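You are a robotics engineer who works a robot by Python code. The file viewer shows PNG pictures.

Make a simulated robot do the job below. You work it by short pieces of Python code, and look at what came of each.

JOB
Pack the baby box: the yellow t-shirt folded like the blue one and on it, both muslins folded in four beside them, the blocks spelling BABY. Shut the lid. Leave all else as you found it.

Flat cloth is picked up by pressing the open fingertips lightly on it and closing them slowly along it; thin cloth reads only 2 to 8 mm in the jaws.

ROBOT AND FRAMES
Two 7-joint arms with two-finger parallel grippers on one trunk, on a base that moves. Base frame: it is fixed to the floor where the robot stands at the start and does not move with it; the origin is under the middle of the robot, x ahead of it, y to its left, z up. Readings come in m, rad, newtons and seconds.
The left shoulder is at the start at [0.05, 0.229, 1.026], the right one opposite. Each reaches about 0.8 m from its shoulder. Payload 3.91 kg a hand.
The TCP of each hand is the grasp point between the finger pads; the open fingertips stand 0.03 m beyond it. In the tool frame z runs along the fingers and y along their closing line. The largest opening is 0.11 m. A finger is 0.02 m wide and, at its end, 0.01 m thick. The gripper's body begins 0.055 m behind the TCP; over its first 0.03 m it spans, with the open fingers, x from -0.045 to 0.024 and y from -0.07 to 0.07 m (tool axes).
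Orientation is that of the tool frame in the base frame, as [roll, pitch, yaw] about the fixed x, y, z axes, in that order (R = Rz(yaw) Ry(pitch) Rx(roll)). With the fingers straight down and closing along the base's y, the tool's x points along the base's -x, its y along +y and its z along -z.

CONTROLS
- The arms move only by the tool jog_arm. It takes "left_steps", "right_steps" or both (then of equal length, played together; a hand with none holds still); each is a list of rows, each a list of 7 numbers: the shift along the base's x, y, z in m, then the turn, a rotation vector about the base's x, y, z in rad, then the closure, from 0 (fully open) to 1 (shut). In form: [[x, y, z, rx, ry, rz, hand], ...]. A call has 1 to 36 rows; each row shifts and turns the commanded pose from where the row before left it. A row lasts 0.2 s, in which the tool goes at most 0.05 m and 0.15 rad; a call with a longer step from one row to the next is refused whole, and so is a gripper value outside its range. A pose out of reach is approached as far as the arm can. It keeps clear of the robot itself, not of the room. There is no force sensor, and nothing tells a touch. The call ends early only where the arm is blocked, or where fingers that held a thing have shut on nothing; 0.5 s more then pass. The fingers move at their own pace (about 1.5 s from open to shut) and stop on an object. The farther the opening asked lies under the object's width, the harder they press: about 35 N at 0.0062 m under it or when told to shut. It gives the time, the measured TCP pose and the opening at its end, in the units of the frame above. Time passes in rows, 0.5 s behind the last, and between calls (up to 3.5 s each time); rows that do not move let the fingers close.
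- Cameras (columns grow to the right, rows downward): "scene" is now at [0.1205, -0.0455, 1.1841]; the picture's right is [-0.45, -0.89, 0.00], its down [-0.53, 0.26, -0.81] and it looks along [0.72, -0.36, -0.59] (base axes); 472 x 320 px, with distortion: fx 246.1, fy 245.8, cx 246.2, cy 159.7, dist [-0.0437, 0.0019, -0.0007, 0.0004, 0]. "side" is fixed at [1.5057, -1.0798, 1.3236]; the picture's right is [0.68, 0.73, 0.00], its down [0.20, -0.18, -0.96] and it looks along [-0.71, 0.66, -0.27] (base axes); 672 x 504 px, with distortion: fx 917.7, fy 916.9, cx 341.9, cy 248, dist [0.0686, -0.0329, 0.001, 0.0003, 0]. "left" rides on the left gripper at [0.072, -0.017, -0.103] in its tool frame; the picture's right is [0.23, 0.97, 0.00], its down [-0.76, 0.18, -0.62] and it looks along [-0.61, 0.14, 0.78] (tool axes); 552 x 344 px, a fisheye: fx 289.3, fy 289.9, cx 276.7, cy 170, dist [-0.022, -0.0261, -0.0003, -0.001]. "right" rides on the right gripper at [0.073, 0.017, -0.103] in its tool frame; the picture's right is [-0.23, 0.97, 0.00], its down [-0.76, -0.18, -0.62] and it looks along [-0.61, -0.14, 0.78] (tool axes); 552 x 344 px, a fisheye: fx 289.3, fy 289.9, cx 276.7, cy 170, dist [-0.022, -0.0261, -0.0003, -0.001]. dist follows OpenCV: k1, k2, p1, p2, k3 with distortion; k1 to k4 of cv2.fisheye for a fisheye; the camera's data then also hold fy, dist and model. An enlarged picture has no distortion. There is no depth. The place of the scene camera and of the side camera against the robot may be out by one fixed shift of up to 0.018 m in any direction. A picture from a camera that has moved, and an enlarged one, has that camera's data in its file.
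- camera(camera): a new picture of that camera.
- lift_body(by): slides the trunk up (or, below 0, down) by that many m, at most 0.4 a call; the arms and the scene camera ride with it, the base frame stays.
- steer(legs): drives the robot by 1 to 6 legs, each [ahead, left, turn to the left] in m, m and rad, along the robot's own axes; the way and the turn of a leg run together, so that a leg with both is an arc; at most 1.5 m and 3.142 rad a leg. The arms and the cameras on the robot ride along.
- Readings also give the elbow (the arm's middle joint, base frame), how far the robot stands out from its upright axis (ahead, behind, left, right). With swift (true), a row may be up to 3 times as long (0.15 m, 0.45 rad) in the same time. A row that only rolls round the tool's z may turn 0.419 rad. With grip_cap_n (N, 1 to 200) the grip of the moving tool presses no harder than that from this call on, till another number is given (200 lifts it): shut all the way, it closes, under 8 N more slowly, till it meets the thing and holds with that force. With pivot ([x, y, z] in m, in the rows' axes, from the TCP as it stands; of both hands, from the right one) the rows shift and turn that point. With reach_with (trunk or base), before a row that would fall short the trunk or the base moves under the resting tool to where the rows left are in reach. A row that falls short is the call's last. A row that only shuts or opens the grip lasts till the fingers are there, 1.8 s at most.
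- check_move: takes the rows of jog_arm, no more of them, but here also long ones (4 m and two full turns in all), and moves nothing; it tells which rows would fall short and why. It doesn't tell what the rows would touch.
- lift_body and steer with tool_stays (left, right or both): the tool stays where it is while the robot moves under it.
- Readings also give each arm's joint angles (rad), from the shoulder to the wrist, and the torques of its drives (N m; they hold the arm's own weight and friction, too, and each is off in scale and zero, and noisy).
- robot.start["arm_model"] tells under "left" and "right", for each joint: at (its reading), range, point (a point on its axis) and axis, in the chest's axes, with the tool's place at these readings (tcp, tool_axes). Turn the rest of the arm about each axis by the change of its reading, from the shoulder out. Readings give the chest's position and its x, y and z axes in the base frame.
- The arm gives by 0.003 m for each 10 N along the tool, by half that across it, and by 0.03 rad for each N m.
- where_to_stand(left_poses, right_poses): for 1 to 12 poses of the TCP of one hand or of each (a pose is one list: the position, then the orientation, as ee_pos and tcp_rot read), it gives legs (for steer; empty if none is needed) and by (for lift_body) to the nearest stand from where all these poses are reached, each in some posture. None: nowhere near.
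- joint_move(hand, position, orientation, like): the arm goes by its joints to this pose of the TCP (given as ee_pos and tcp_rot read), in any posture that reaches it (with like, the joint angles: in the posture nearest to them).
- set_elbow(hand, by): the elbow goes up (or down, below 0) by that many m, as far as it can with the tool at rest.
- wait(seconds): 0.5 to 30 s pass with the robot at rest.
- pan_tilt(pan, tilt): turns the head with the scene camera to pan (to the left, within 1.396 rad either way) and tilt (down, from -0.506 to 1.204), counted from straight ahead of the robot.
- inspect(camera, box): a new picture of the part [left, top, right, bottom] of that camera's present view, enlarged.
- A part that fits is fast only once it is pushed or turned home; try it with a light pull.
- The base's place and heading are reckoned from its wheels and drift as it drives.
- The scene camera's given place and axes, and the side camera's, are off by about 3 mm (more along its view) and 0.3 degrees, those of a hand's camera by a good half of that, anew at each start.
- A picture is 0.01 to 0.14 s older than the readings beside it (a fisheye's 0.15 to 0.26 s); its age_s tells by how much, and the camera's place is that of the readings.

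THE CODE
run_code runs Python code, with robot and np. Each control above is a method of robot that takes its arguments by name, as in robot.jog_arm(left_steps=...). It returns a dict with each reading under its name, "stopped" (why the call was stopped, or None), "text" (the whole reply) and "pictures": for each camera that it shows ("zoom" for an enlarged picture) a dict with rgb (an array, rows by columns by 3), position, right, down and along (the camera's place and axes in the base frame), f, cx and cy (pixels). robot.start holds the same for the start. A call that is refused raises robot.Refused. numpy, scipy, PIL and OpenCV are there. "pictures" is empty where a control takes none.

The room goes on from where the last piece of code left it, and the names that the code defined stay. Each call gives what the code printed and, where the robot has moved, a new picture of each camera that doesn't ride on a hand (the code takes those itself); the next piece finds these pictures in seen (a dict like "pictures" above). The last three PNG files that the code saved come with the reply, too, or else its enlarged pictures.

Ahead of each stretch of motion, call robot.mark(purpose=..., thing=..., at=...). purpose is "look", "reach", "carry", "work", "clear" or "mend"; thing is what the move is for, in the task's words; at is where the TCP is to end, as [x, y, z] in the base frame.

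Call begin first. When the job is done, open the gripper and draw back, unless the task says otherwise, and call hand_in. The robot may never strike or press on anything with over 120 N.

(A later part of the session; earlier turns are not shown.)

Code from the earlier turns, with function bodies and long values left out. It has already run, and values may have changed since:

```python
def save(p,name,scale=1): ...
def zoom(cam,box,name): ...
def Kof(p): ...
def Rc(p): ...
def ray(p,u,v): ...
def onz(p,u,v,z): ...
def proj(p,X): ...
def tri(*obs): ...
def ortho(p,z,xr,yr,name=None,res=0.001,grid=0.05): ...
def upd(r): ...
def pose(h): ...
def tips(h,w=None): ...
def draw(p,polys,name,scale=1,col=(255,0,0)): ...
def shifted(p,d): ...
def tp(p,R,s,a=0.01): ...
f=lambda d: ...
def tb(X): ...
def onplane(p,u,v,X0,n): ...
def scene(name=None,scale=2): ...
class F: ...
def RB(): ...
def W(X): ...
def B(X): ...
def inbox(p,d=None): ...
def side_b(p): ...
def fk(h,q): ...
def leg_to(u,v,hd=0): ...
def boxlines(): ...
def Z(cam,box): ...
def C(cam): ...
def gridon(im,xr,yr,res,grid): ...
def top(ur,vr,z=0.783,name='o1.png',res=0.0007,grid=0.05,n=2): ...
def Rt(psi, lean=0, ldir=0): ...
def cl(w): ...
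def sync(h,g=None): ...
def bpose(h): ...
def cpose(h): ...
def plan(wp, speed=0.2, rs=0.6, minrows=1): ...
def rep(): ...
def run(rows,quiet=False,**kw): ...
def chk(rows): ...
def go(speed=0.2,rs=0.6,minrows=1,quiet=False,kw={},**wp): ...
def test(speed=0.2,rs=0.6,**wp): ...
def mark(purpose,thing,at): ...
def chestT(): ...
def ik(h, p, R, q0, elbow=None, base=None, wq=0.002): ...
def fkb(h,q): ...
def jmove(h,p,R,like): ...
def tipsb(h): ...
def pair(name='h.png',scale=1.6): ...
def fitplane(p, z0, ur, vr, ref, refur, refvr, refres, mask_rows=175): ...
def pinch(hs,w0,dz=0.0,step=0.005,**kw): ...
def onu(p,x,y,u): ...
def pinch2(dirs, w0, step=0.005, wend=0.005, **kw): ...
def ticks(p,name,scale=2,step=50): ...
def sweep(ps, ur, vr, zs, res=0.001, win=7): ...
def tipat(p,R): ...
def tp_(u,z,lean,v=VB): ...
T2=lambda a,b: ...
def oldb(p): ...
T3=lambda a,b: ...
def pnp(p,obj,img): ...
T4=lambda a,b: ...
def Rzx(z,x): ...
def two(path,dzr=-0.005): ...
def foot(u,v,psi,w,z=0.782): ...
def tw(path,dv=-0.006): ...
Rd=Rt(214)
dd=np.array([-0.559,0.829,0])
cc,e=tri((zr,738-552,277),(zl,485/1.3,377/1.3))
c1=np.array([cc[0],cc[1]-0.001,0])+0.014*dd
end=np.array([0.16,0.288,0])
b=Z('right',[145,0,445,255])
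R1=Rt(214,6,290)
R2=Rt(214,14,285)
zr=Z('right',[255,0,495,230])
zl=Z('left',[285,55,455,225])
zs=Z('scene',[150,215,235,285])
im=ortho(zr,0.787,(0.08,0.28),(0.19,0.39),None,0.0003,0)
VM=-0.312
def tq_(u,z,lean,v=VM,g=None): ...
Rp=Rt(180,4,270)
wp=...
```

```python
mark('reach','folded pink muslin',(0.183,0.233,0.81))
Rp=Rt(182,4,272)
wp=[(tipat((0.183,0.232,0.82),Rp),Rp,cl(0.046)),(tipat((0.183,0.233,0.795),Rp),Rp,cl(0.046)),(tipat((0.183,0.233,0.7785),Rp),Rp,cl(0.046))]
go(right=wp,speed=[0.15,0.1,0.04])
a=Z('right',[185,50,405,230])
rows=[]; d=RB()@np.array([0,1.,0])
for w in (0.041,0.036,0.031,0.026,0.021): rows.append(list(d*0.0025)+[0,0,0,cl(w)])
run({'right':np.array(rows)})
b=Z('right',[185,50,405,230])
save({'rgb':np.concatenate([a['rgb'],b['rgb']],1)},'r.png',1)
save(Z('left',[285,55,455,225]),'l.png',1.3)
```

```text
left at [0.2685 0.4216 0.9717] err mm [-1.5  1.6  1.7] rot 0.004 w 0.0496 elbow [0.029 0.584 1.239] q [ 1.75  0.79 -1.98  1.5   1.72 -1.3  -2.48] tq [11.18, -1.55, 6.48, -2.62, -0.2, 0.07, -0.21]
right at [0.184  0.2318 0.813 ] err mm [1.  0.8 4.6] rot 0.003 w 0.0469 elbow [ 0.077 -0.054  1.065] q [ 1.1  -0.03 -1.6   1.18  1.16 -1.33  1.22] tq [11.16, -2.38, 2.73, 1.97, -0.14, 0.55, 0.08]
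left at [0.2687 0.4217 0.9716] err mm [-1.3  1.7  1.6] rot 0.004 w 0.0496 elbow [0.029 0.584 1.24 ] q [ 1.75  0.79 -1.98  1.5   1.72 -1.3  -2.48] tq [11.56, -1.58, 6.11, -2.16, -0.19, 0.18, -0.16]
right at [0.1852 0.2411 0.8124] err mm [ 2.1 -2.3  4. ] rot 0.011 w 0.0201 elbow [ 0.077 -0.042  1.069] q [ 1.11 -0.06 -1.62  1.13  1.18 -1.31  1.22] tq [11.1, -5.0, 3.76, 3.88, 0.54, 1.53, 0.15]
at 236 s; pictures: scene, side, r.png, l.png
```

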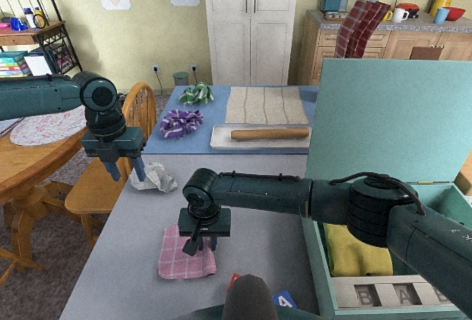

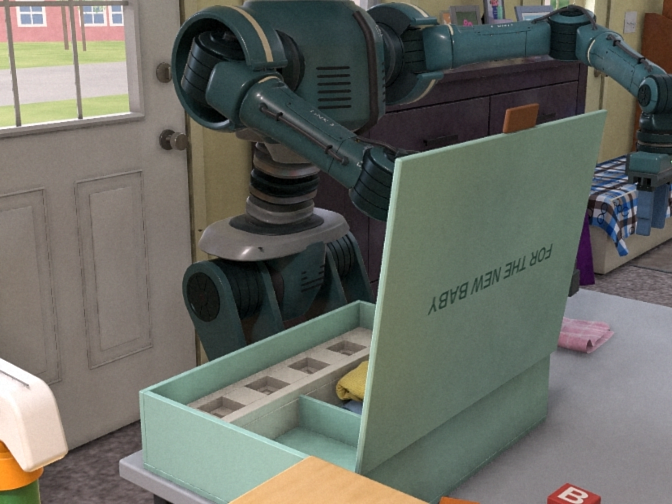

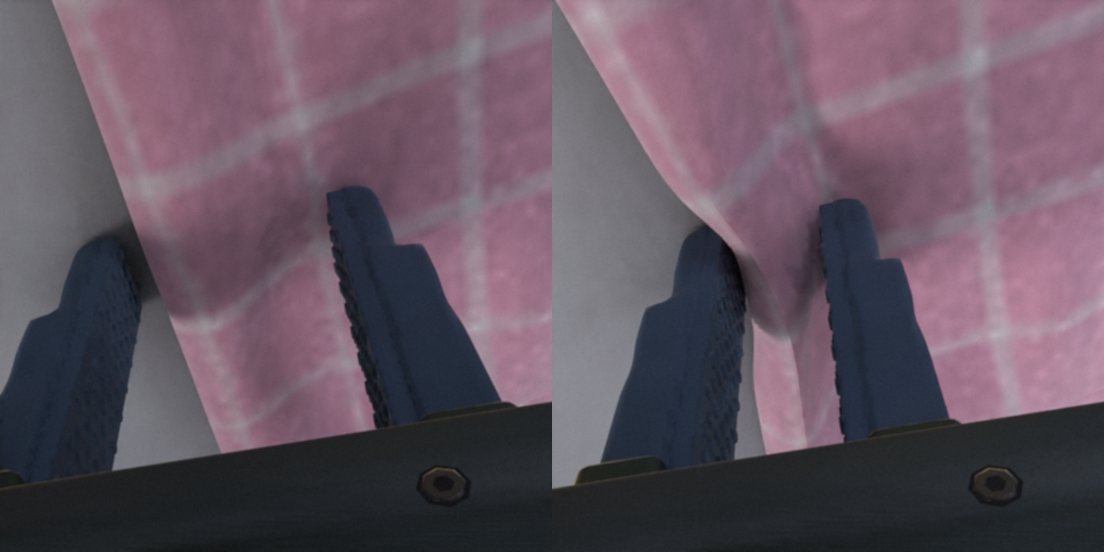

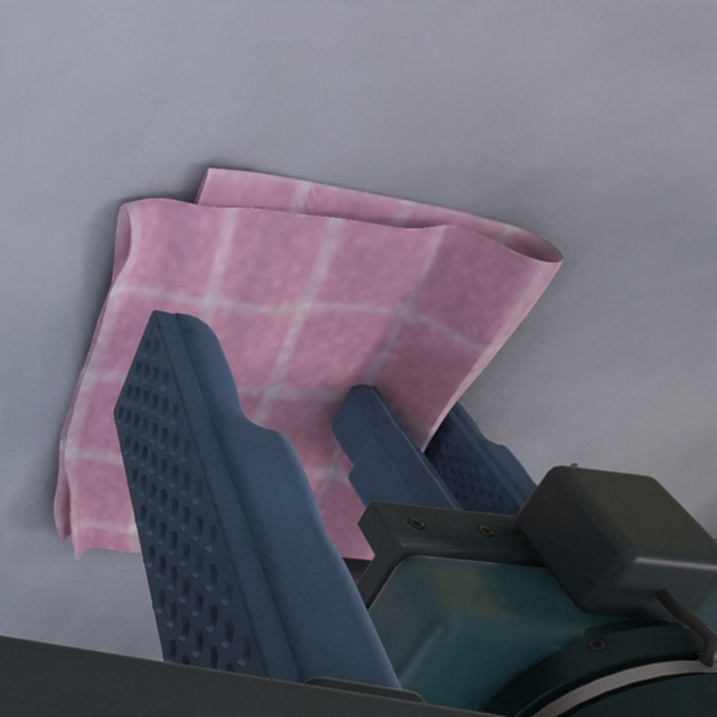

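```python
d=RB()@np.array([0,1.,0])
run({'right':np.array([list(d*0.0025)+[0,0,0,cl(0.016)],list(d*0.002)+[0,0,0,cl(0.012)],list(d*0.002+[0,0,0.001])+[0,0,0,1.],[0,0,0,0,0,0,1.]])})
mark('carry','folded pink muslin',(0.125,VM,0.83))
go(right=[(np.array([0.183,0.262,0.85]),Rt(182),1),(np.array([0.183,0.28,0.90]),Rt(180),1)],speed=0.1)
save(Z('left',[265,35,455,225]),'l.png',1.3); save(Z('side',[540,250,660,370]),'sd.png',1.3); save(Z('scene',[140,195,245,285]),'s.png',1.8)
```

```text
left at [0.2689 0.4217 0.9714] err mm [-1.1  1.7  1.4] rot 0.003 w 0.0496 elbow [0.029 0.584 1.24 ] q [ 1.75  0.79 -1.98  1.5   1.72 -1.3  -2.48] tq [12.05, -0.73, 6.72, -1.82, -0.14, 0.05, -0.18]
right at [0.1834 0.2497 0.8125] err mm [ 0.4 -0.2  3.1] rot 0.005 w 0.0033 elbow [ 0.076 -0.037  1.069] q [ 1.11 -0.09 -1.61  1.12  1.17 -1.31  1.22] tq [11.95, -3.53, 3.35, 3.28, 0.06, 0.26, 0.14]
left at [0.2691 0.422  0.9711] err mm [-0.9  2.   1.1] rot 0.003 w 0.0496 elbow [0.029 0.584 1.24 ] q [ 1.75  0.79 -1.98  1.5   1.72 -1.3  -2.48] tq [11.83, -1.21, 6.78, -2.3, -0.1, 0.03, -0.19]
right at [0.1831 0.2804 0.9012] err mm [0.1 0.4 1.2] rot 0.006 w 0.0032 elbow [ 0.085 -0.003  1.111] q [ 1.24 -0.19 -1.52  1.11  1.23 -1.53  1.3 ] tq [14.54, -2.57, 4.77, 3.02, 0.11, -0.04, 0.07]
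at 239 s; pictures: scene, side, l.png, sd.png, s.png
```

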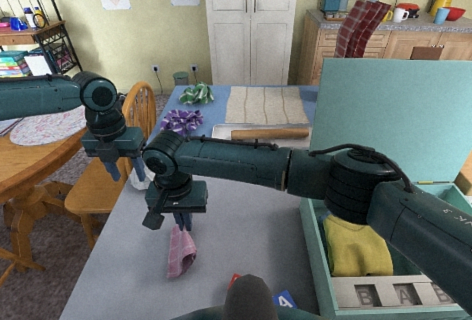

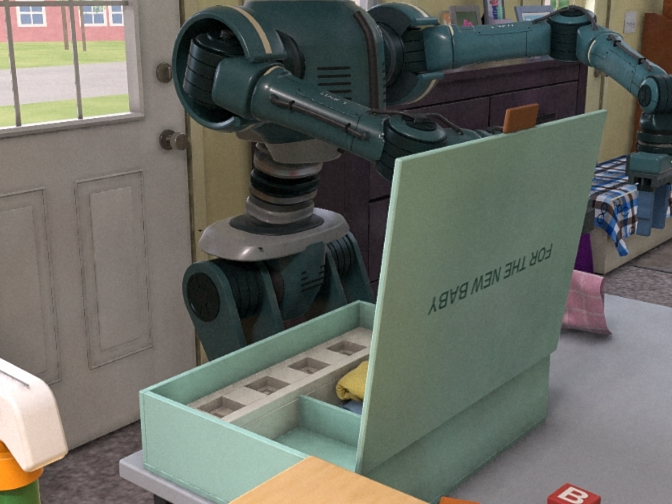

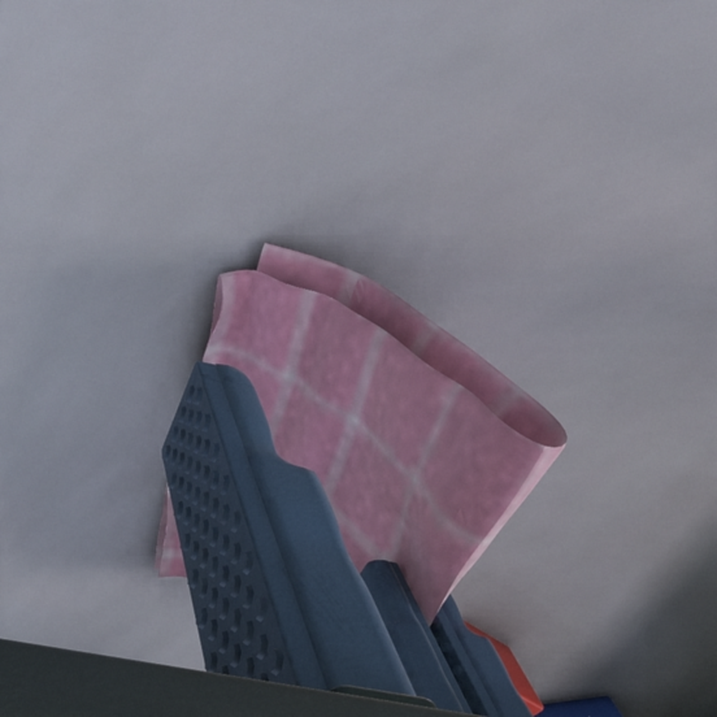

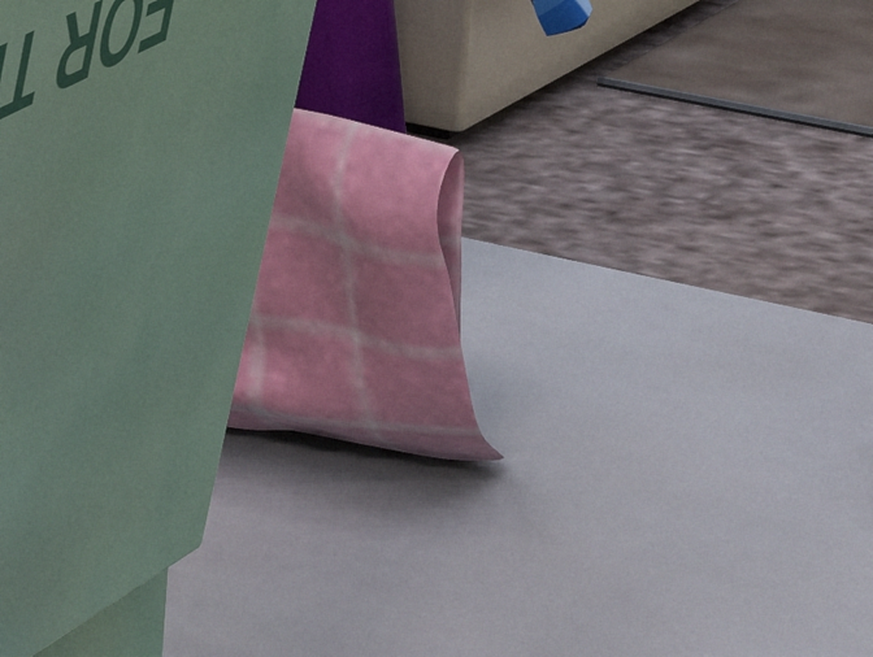

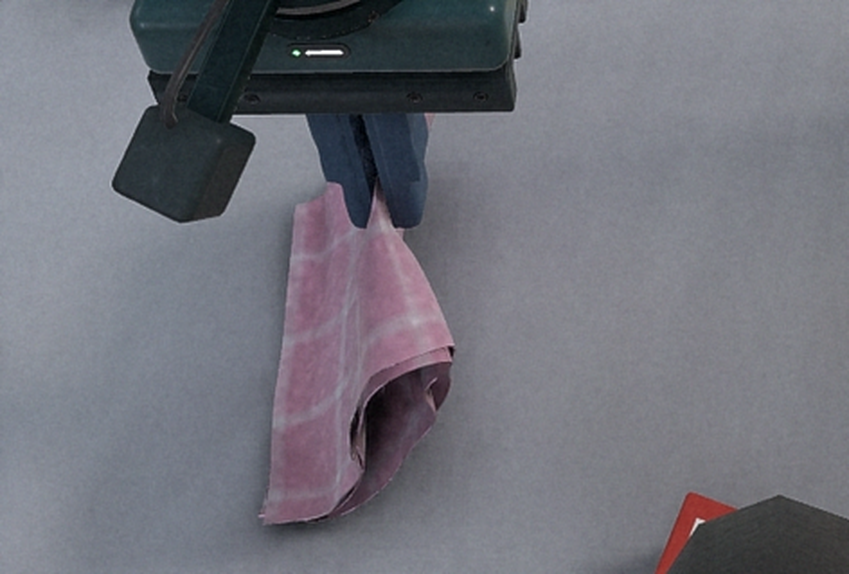

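```python
wp=[(np.array([0.18,0.26,0.98]),Rt(175),1),(np.array([0.175,0.16,1.06]),Rt(158),1),(np.array([0.17,0.0,1.08]),Rt(132,3,180),1),(np.array([0.18,-0.2,1.08]),Rt(102,12,180),1),tq_(0.22,1.035,20,-0.30,1),tq_(0.245,0.97,24,VM,1),tq_(0.255,0.93,25,VM,1)]
sp=[0.15,0.18,0.18,0.18,0.14,0.1,0.07]
print(test(right=wp,speed=sp))
go(right=wp,speed=sp)
save(C('right'),'r.png',1.8); save(Z('side',[230,300,400,450]),'sd.png',1.3); save(Z('scene',[340,170,472,320]),'s.png',1.8)
```

```text
27 rows: every row is in reach
every row is in reach
left at [0.2692 0.4219 0.9711] err mm [-0.8  1.9  1.1] rot 0.003 w 0.0496 elbow [0.029 0.584 1.239] q [ 1.75  0.79 -1.98  1.5   1.72 -1.3  -2.48] tq [11.76, -1.5, 6.67, -2.62, -0.1, 0.05, -0.19]
right at [ 0.2423 -0.3116  0.9575] err mm [-0.   0.4  0.3] rot 0.005 w 0.003 elbow [-0.125 -0.383  1.179] q [ 1.16  1.38 -1.33  1.69  1.32 -1.    1.93] tq [10.13, 5.47, 6.49, 0.83, 0.04, 0.27, 0.05]
at 245 s; pictures: scene, side, r.png, sd.png, s.png
```

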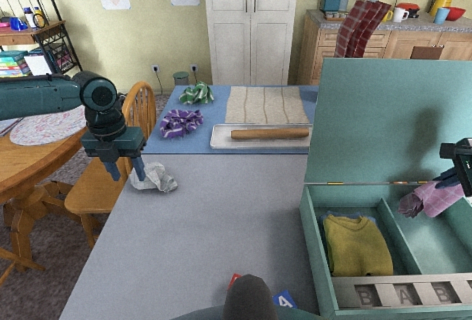

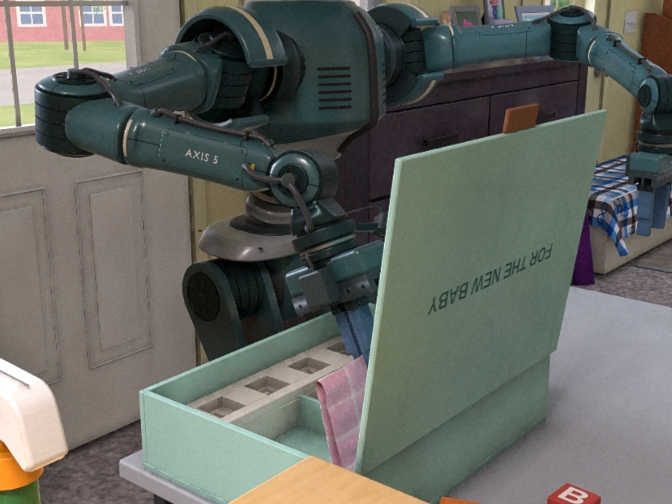

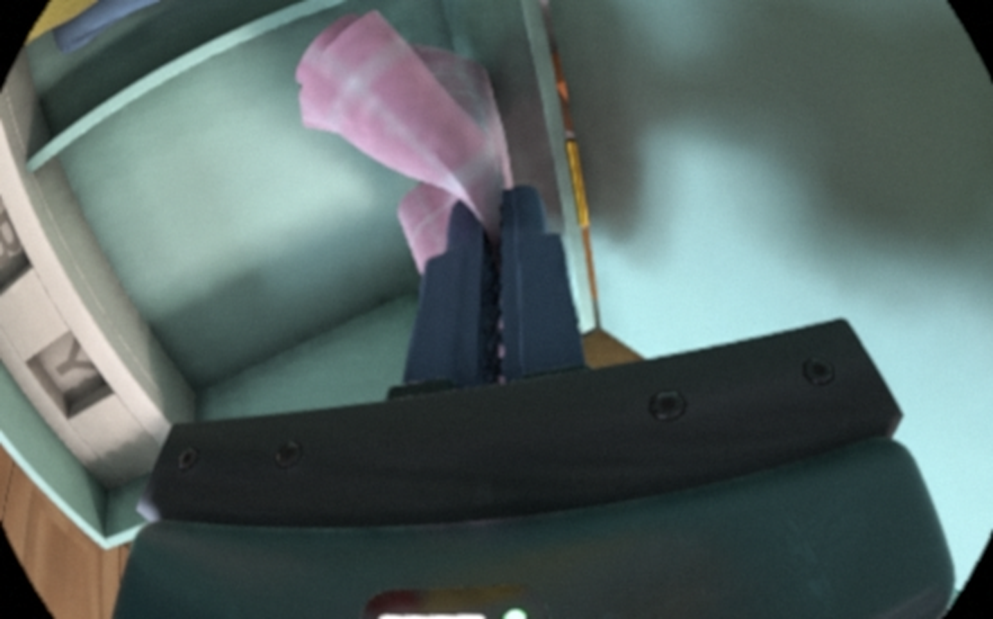

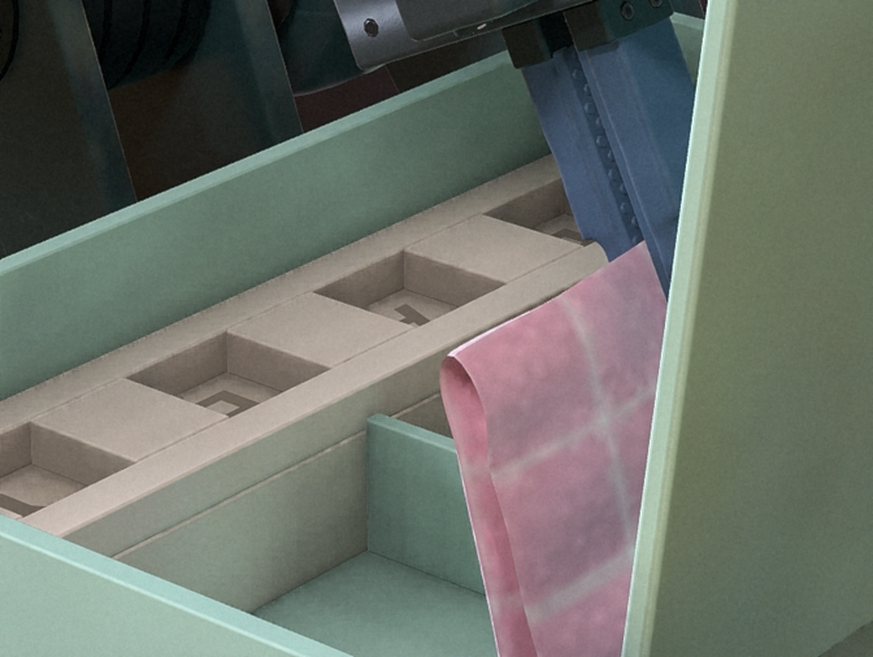

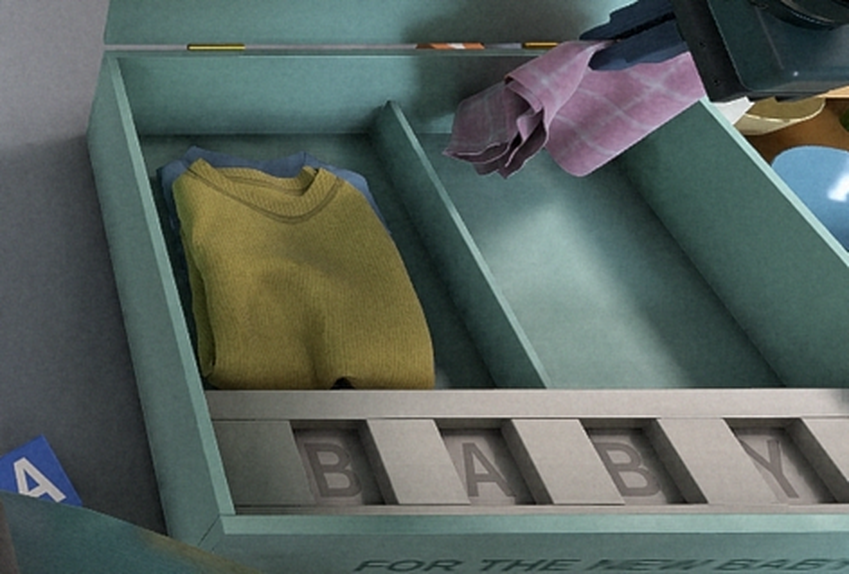

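```python
wp=[tq_(0.25,0.905,22,VM,1),tq_(0.225,0.885,17,VM,1),tq_(0.19,0.86,10,VM,1)]
go(right=wp,speed=0.06)
save(C('right'),'r.png',1.8); save(Z('side',[230,300,400,450]),'sd.png',1.3); save(Z('scene',[340,170,472,320]),'s.png',1.8)
```

```text
left at [0.2692 0.4219 0.971 ] err mm [-0.8  1.9  1. ] rot 0.003 w 0.0496 elbow [0.029 0.584 1.239] q [ 1.75  0.79 -1.98  1.5   1.72 -1.3  -2.48] tq [11.66, -0.99, 6.77, -2.08, -0.12, 0.06, -0.22]
right at [ 0.1855 -0.3112  0.8902] err mm [0.7 0.8 0.7] rot 0.004 w 0.003 elbow [-0.125 -0.382  1.169] q [ 1.06  1.36 -1.38  1.67  1.38 -1.11  1.91] tq [9.62, 5.65, 5.78, 1.07, -0.06, 0.03, 0.19]
at 247 s; pictures: scene, side, r.png, sd.png, s.png
```

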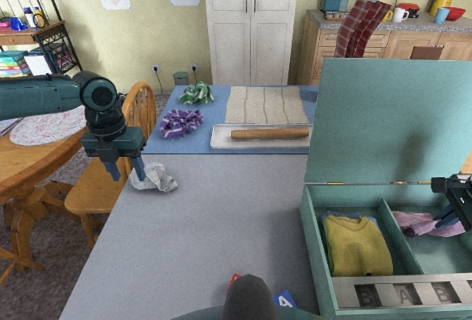

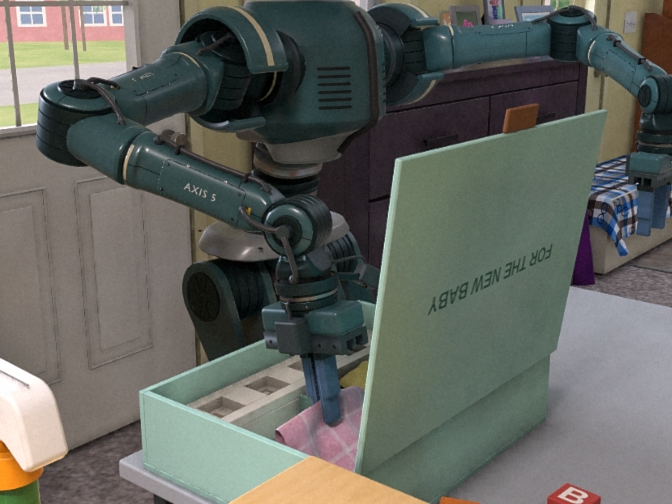

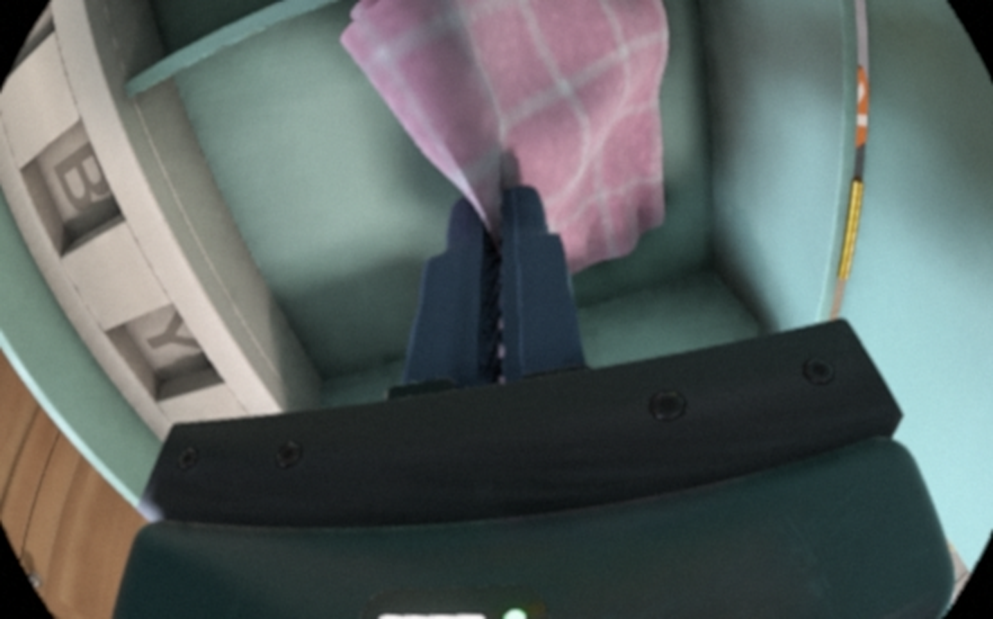

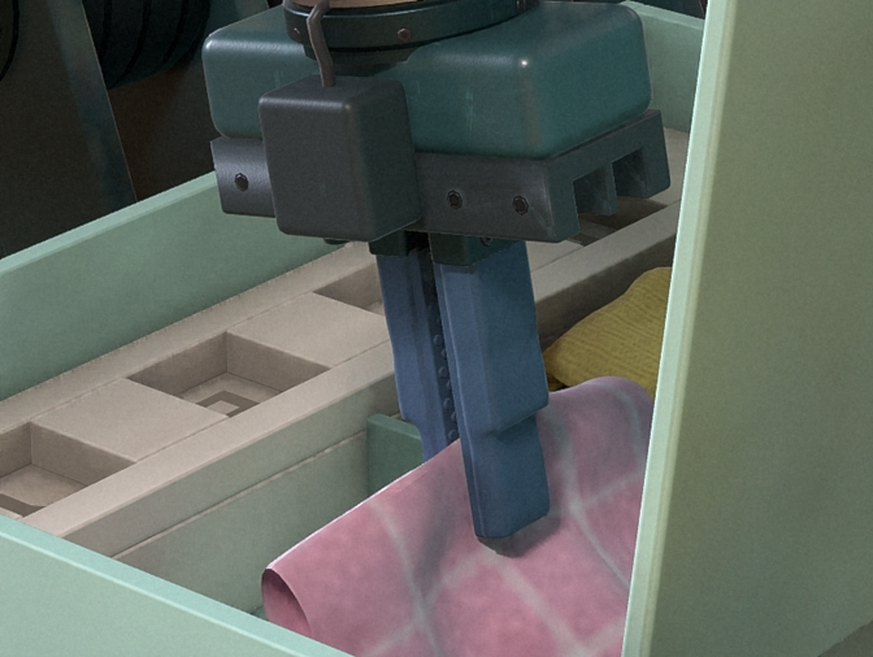

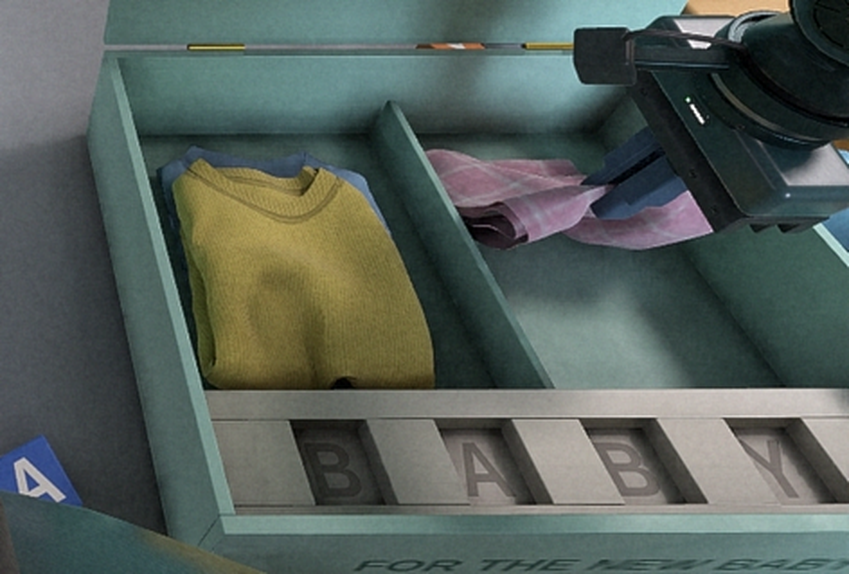

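```python
wp=[tq_(0.155,0.83,5,-0.315,1),tq_(0.134,0.802,0,-0.316,1)]
go(right=wp,speed=0.06)
pr=C('right'); save(pr,'r.png',1.8); save(Z('side',[230,300,400,450]),'sd.png',1.3); save(Z('scene',[340,170,472,320]),'s.png',1.8)
```

```text
left at [0.2691 0.4218 0.9711] err mm [-0.9  1.8  1.1] rot 0.003 w 0.0496 elbow [0.029 0.584 1.239] q [ 1.75  0.79 -1.98  1.5   1.72 -1.3  -2.48] tq [11.71, -1.16, 6.67, -2.95, -0.08, 0.02, -0.25]
right at [ 0.1344 -0.3156  0.8326] err mm [0.4 0.4 0.6] rot 0.002 w 0.0032 elbow [-0.123 -0.38   1.162] q [ 1.03  1.35 -1.52  1.64  1.41 -1.1   1.89] tq [8.2, 6.73, 5.15, 1.29, 0.07, -0.06, 0.09]
at 249 s; pictures: scene, side, r.png, sd.png, s.png
```

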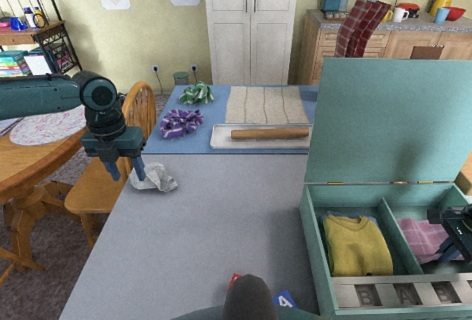

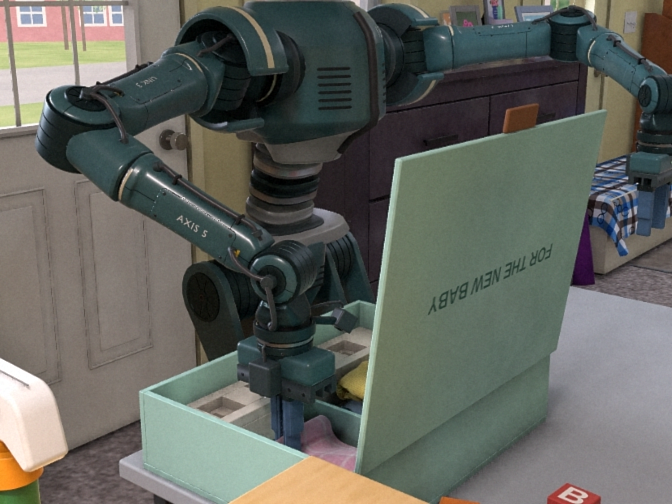

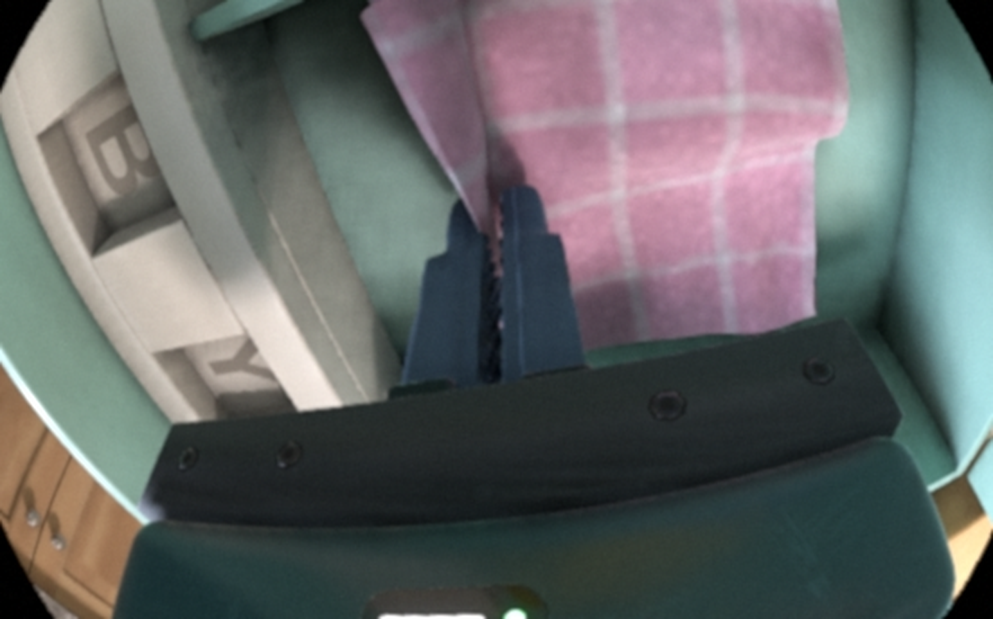

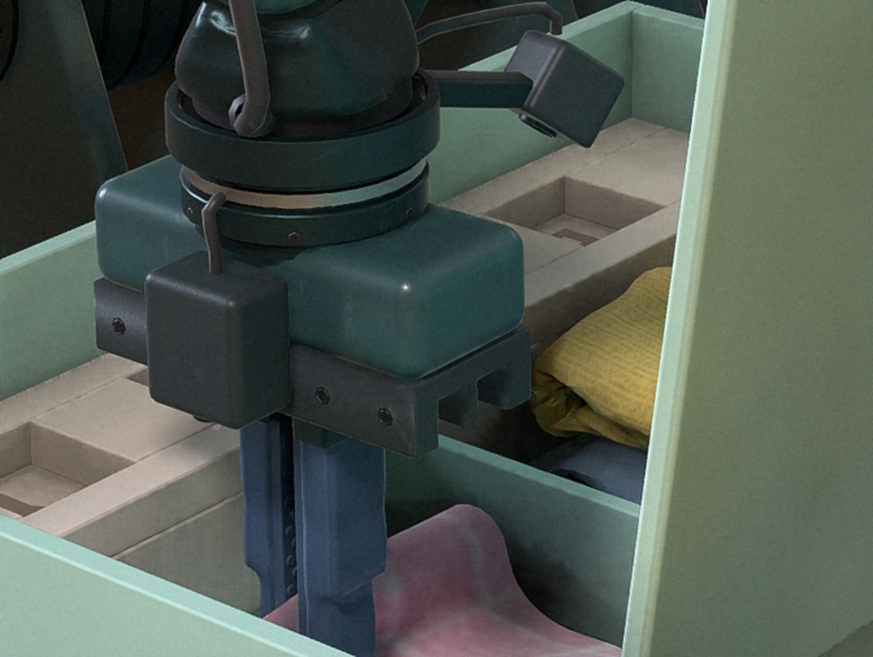

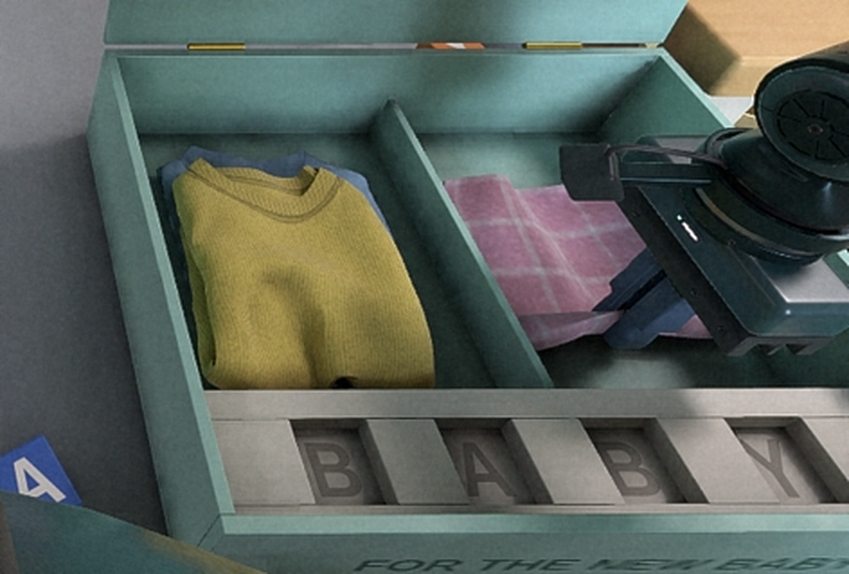

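```python
mark('clear','folded pink muslin',(0.15,-0.33,0.95))
go(right=[(np.array([0.134,-0.316,0.829]),Rt(90),cl(0.03))],minrows=3,quiet=True)
go(right=[(np.array([0.133,-0.316,0.86]),Rt(90),cl(0.035)),(np.array([0.16,-0.345,0.93]),Rt(90),cl(0.04))],speed=[0.08,0.15])
pr=C('right'); save(pr,'r.png',1.8); save(Z('side',[230,300,400,450]),'sd.png',1.3); zs=Z('scene',[380,180,472,290]); save(zs,'s.png',2.2)
```

```text
left at [0.2692 0.4219 0.971 ] err mm [-0.8  1.9  1. ] rot 0.003 w 0.0496 elbow [0.029 0.584 1.239] q [ 1.75  0.79 -1.98  1.5   1.72 -1.3  -2.48] tq [11.97, -0.83, 6.52, -2.1, -0.12, -0.01, -0.19]
right at [ 0.1613 -0.3449  0.9312] err mm [1.3 0.1 1.2] rot 0.006 w 0.0384 elbow [-0.13  -0.384  1.182] q [ 1.17  1.4  -1.38  1.6   1.5  -1.37  1.77] tq [9.28, 4.84, 5.69, 0.87, -0.05, -0.14, 0.05]
at 252 s; pictures: scene, side, r.png, sd.png, s.png
```

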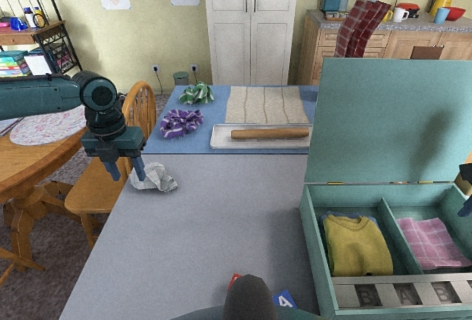

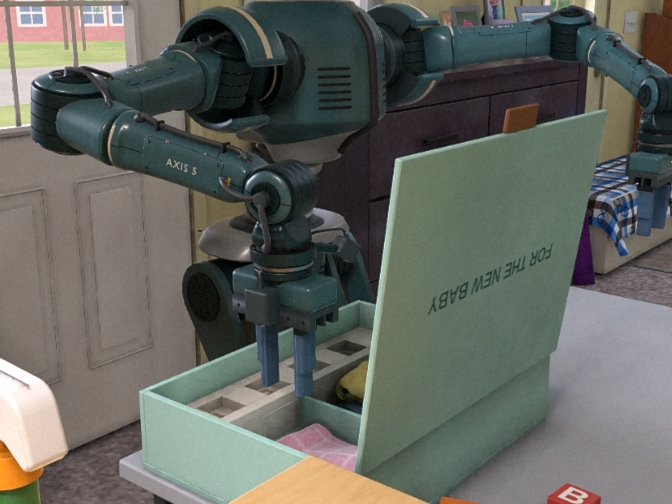

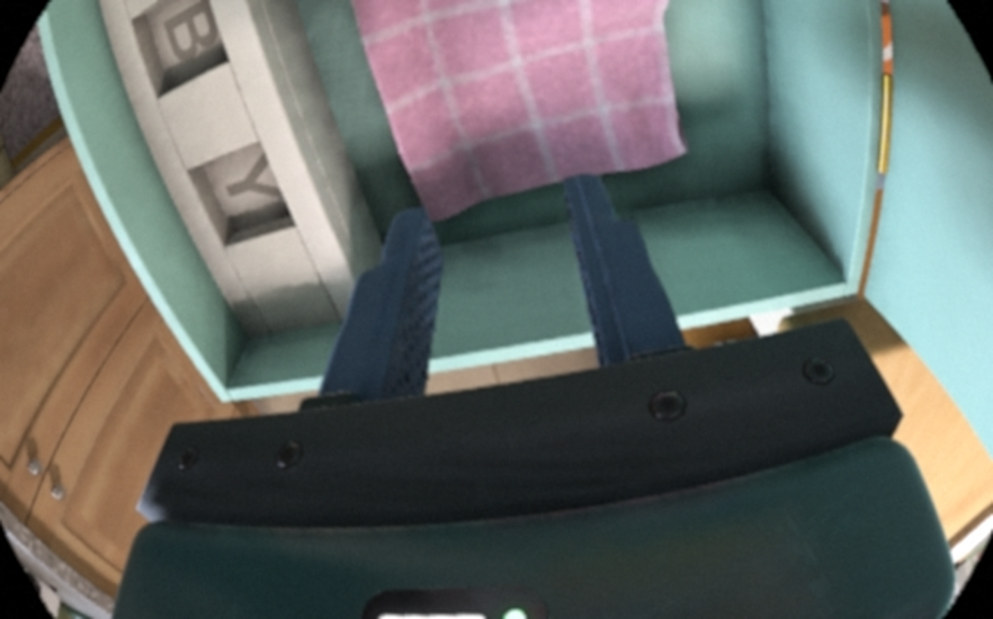

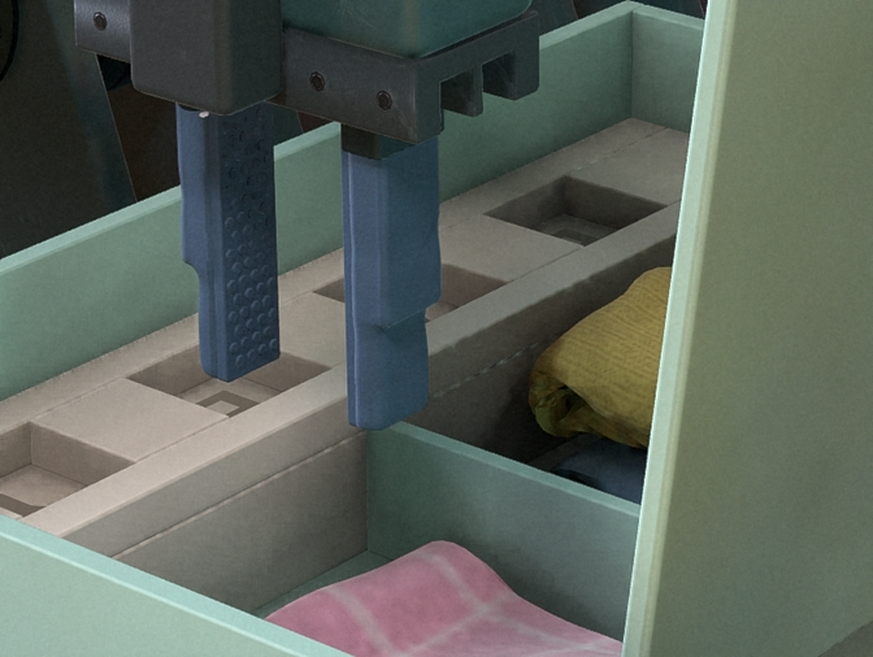

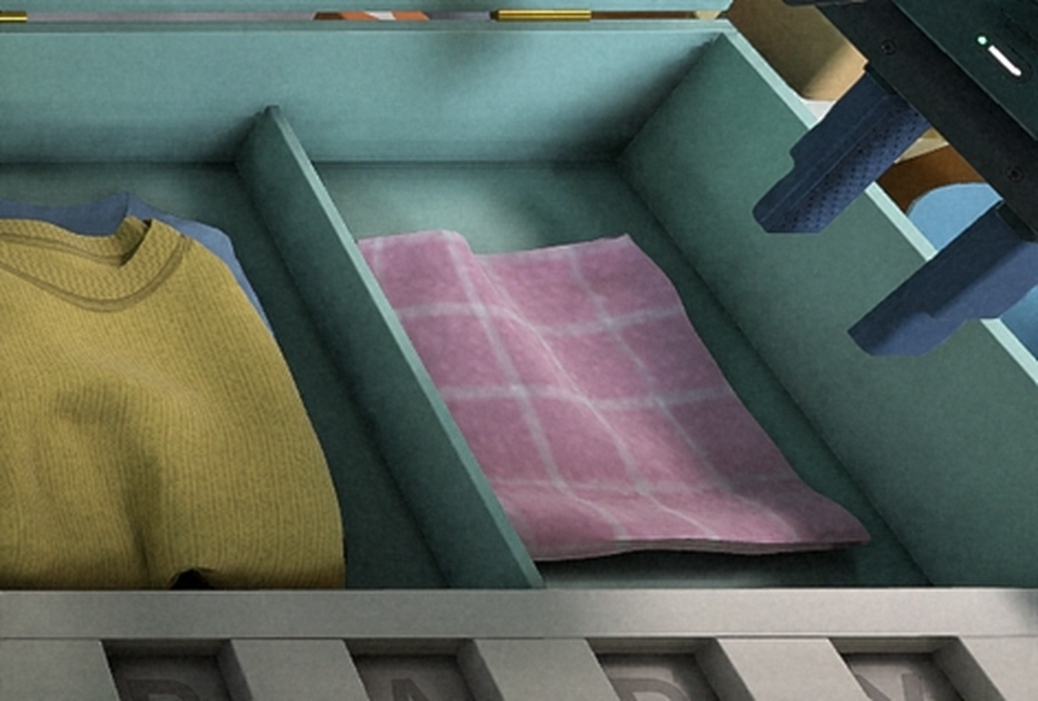

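```python
im=ortho(zs,0.793,(0.07,0.31),(-0.41,-0.2),None,0.0003,0); gridon(im,(0.07,0.31),(-0.41,-0.2),0.0003,0.02).save('s.png')
zr=Z('right',[170,0,400,150])
im=ortho(zr,0.793,(0.07,0.31),(-0.41,-0.2),None,0.0003,0); gridon(im,(0.07,0.31),(-0.41,-0.2),0.0003,0.02).save('r.png')
zrail=Z('right',[20,0,230,230]); save(zrail,'rail.png',1.6)
RAIL_R=zrail; RAIL_SD=Z('side',[180,330,380,430]); RAIL_SC=Z('scene',[325,268,472,320])
```

```text
at 252 s; pictures: s.png, r.png, rail.png
```

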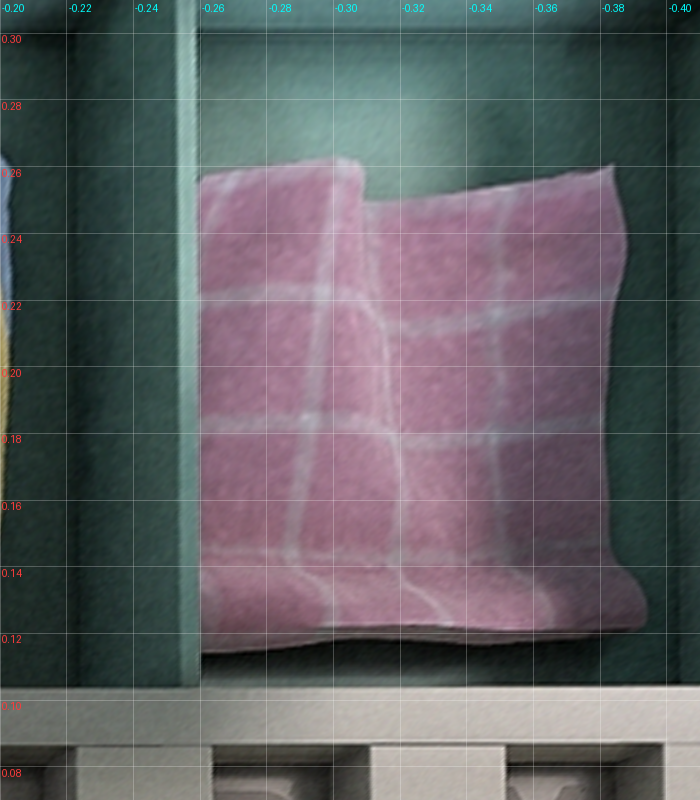

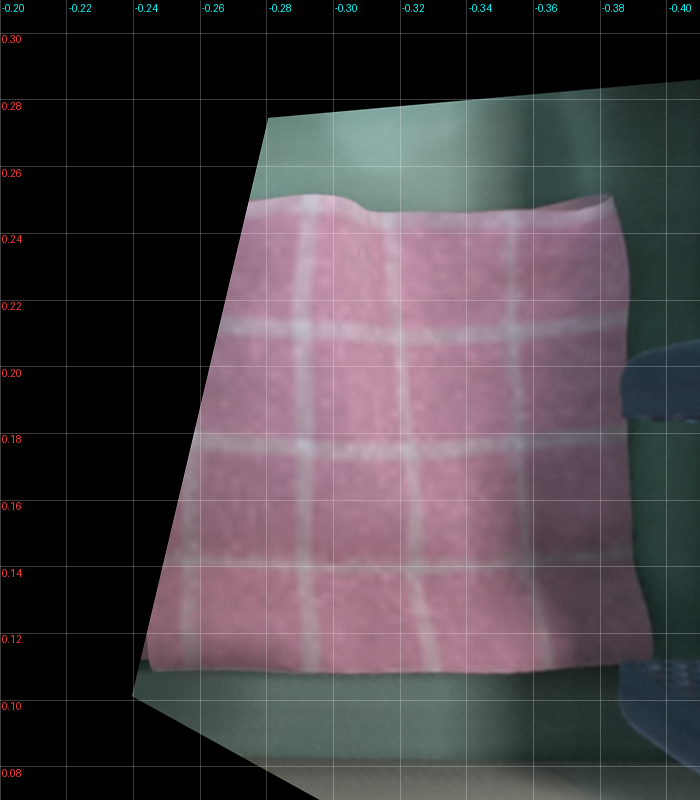

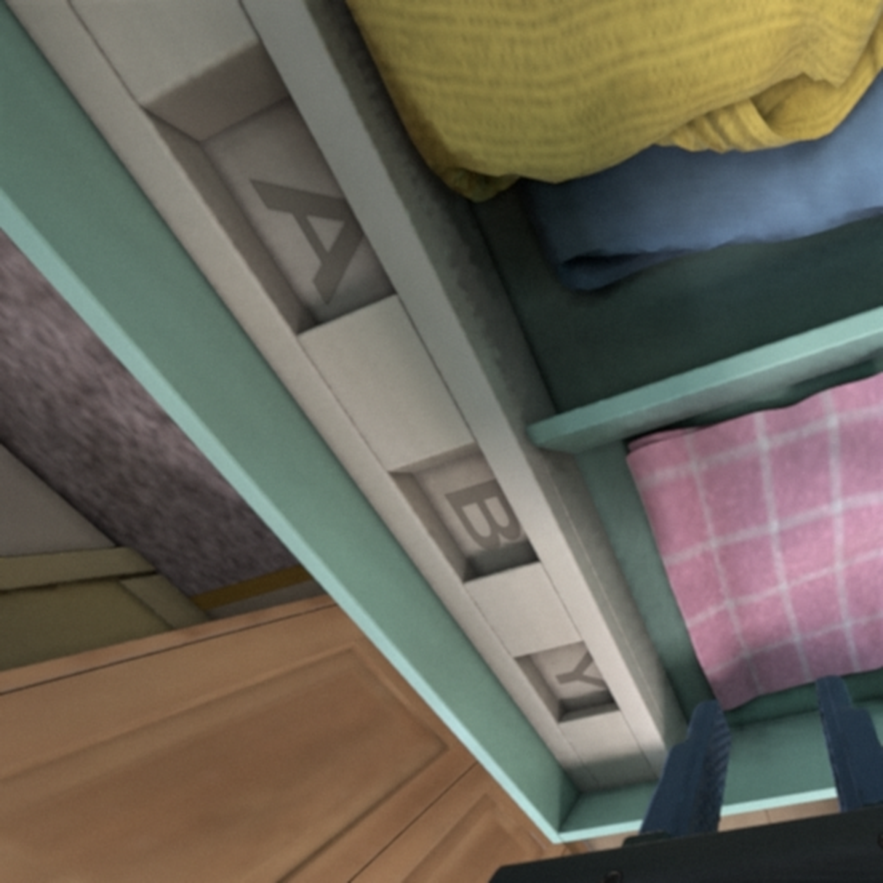

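```python
z1=Z('right',[150,0,420,30]); 
z2=Z('right',[300,0,420,120])
print(z1['rgb'].shape,z2['rgb'].shape)
save(z1,'r.png',2); save(z2,'r2.png',1.5)
z3=Z('right',[60,0,400,340]); save(z3,'r3.png',1.6)
```

```text
(552, 552, 3) (552, 552, 3)
at 252 s; pictures: r.png, r2.png, r3.png
```

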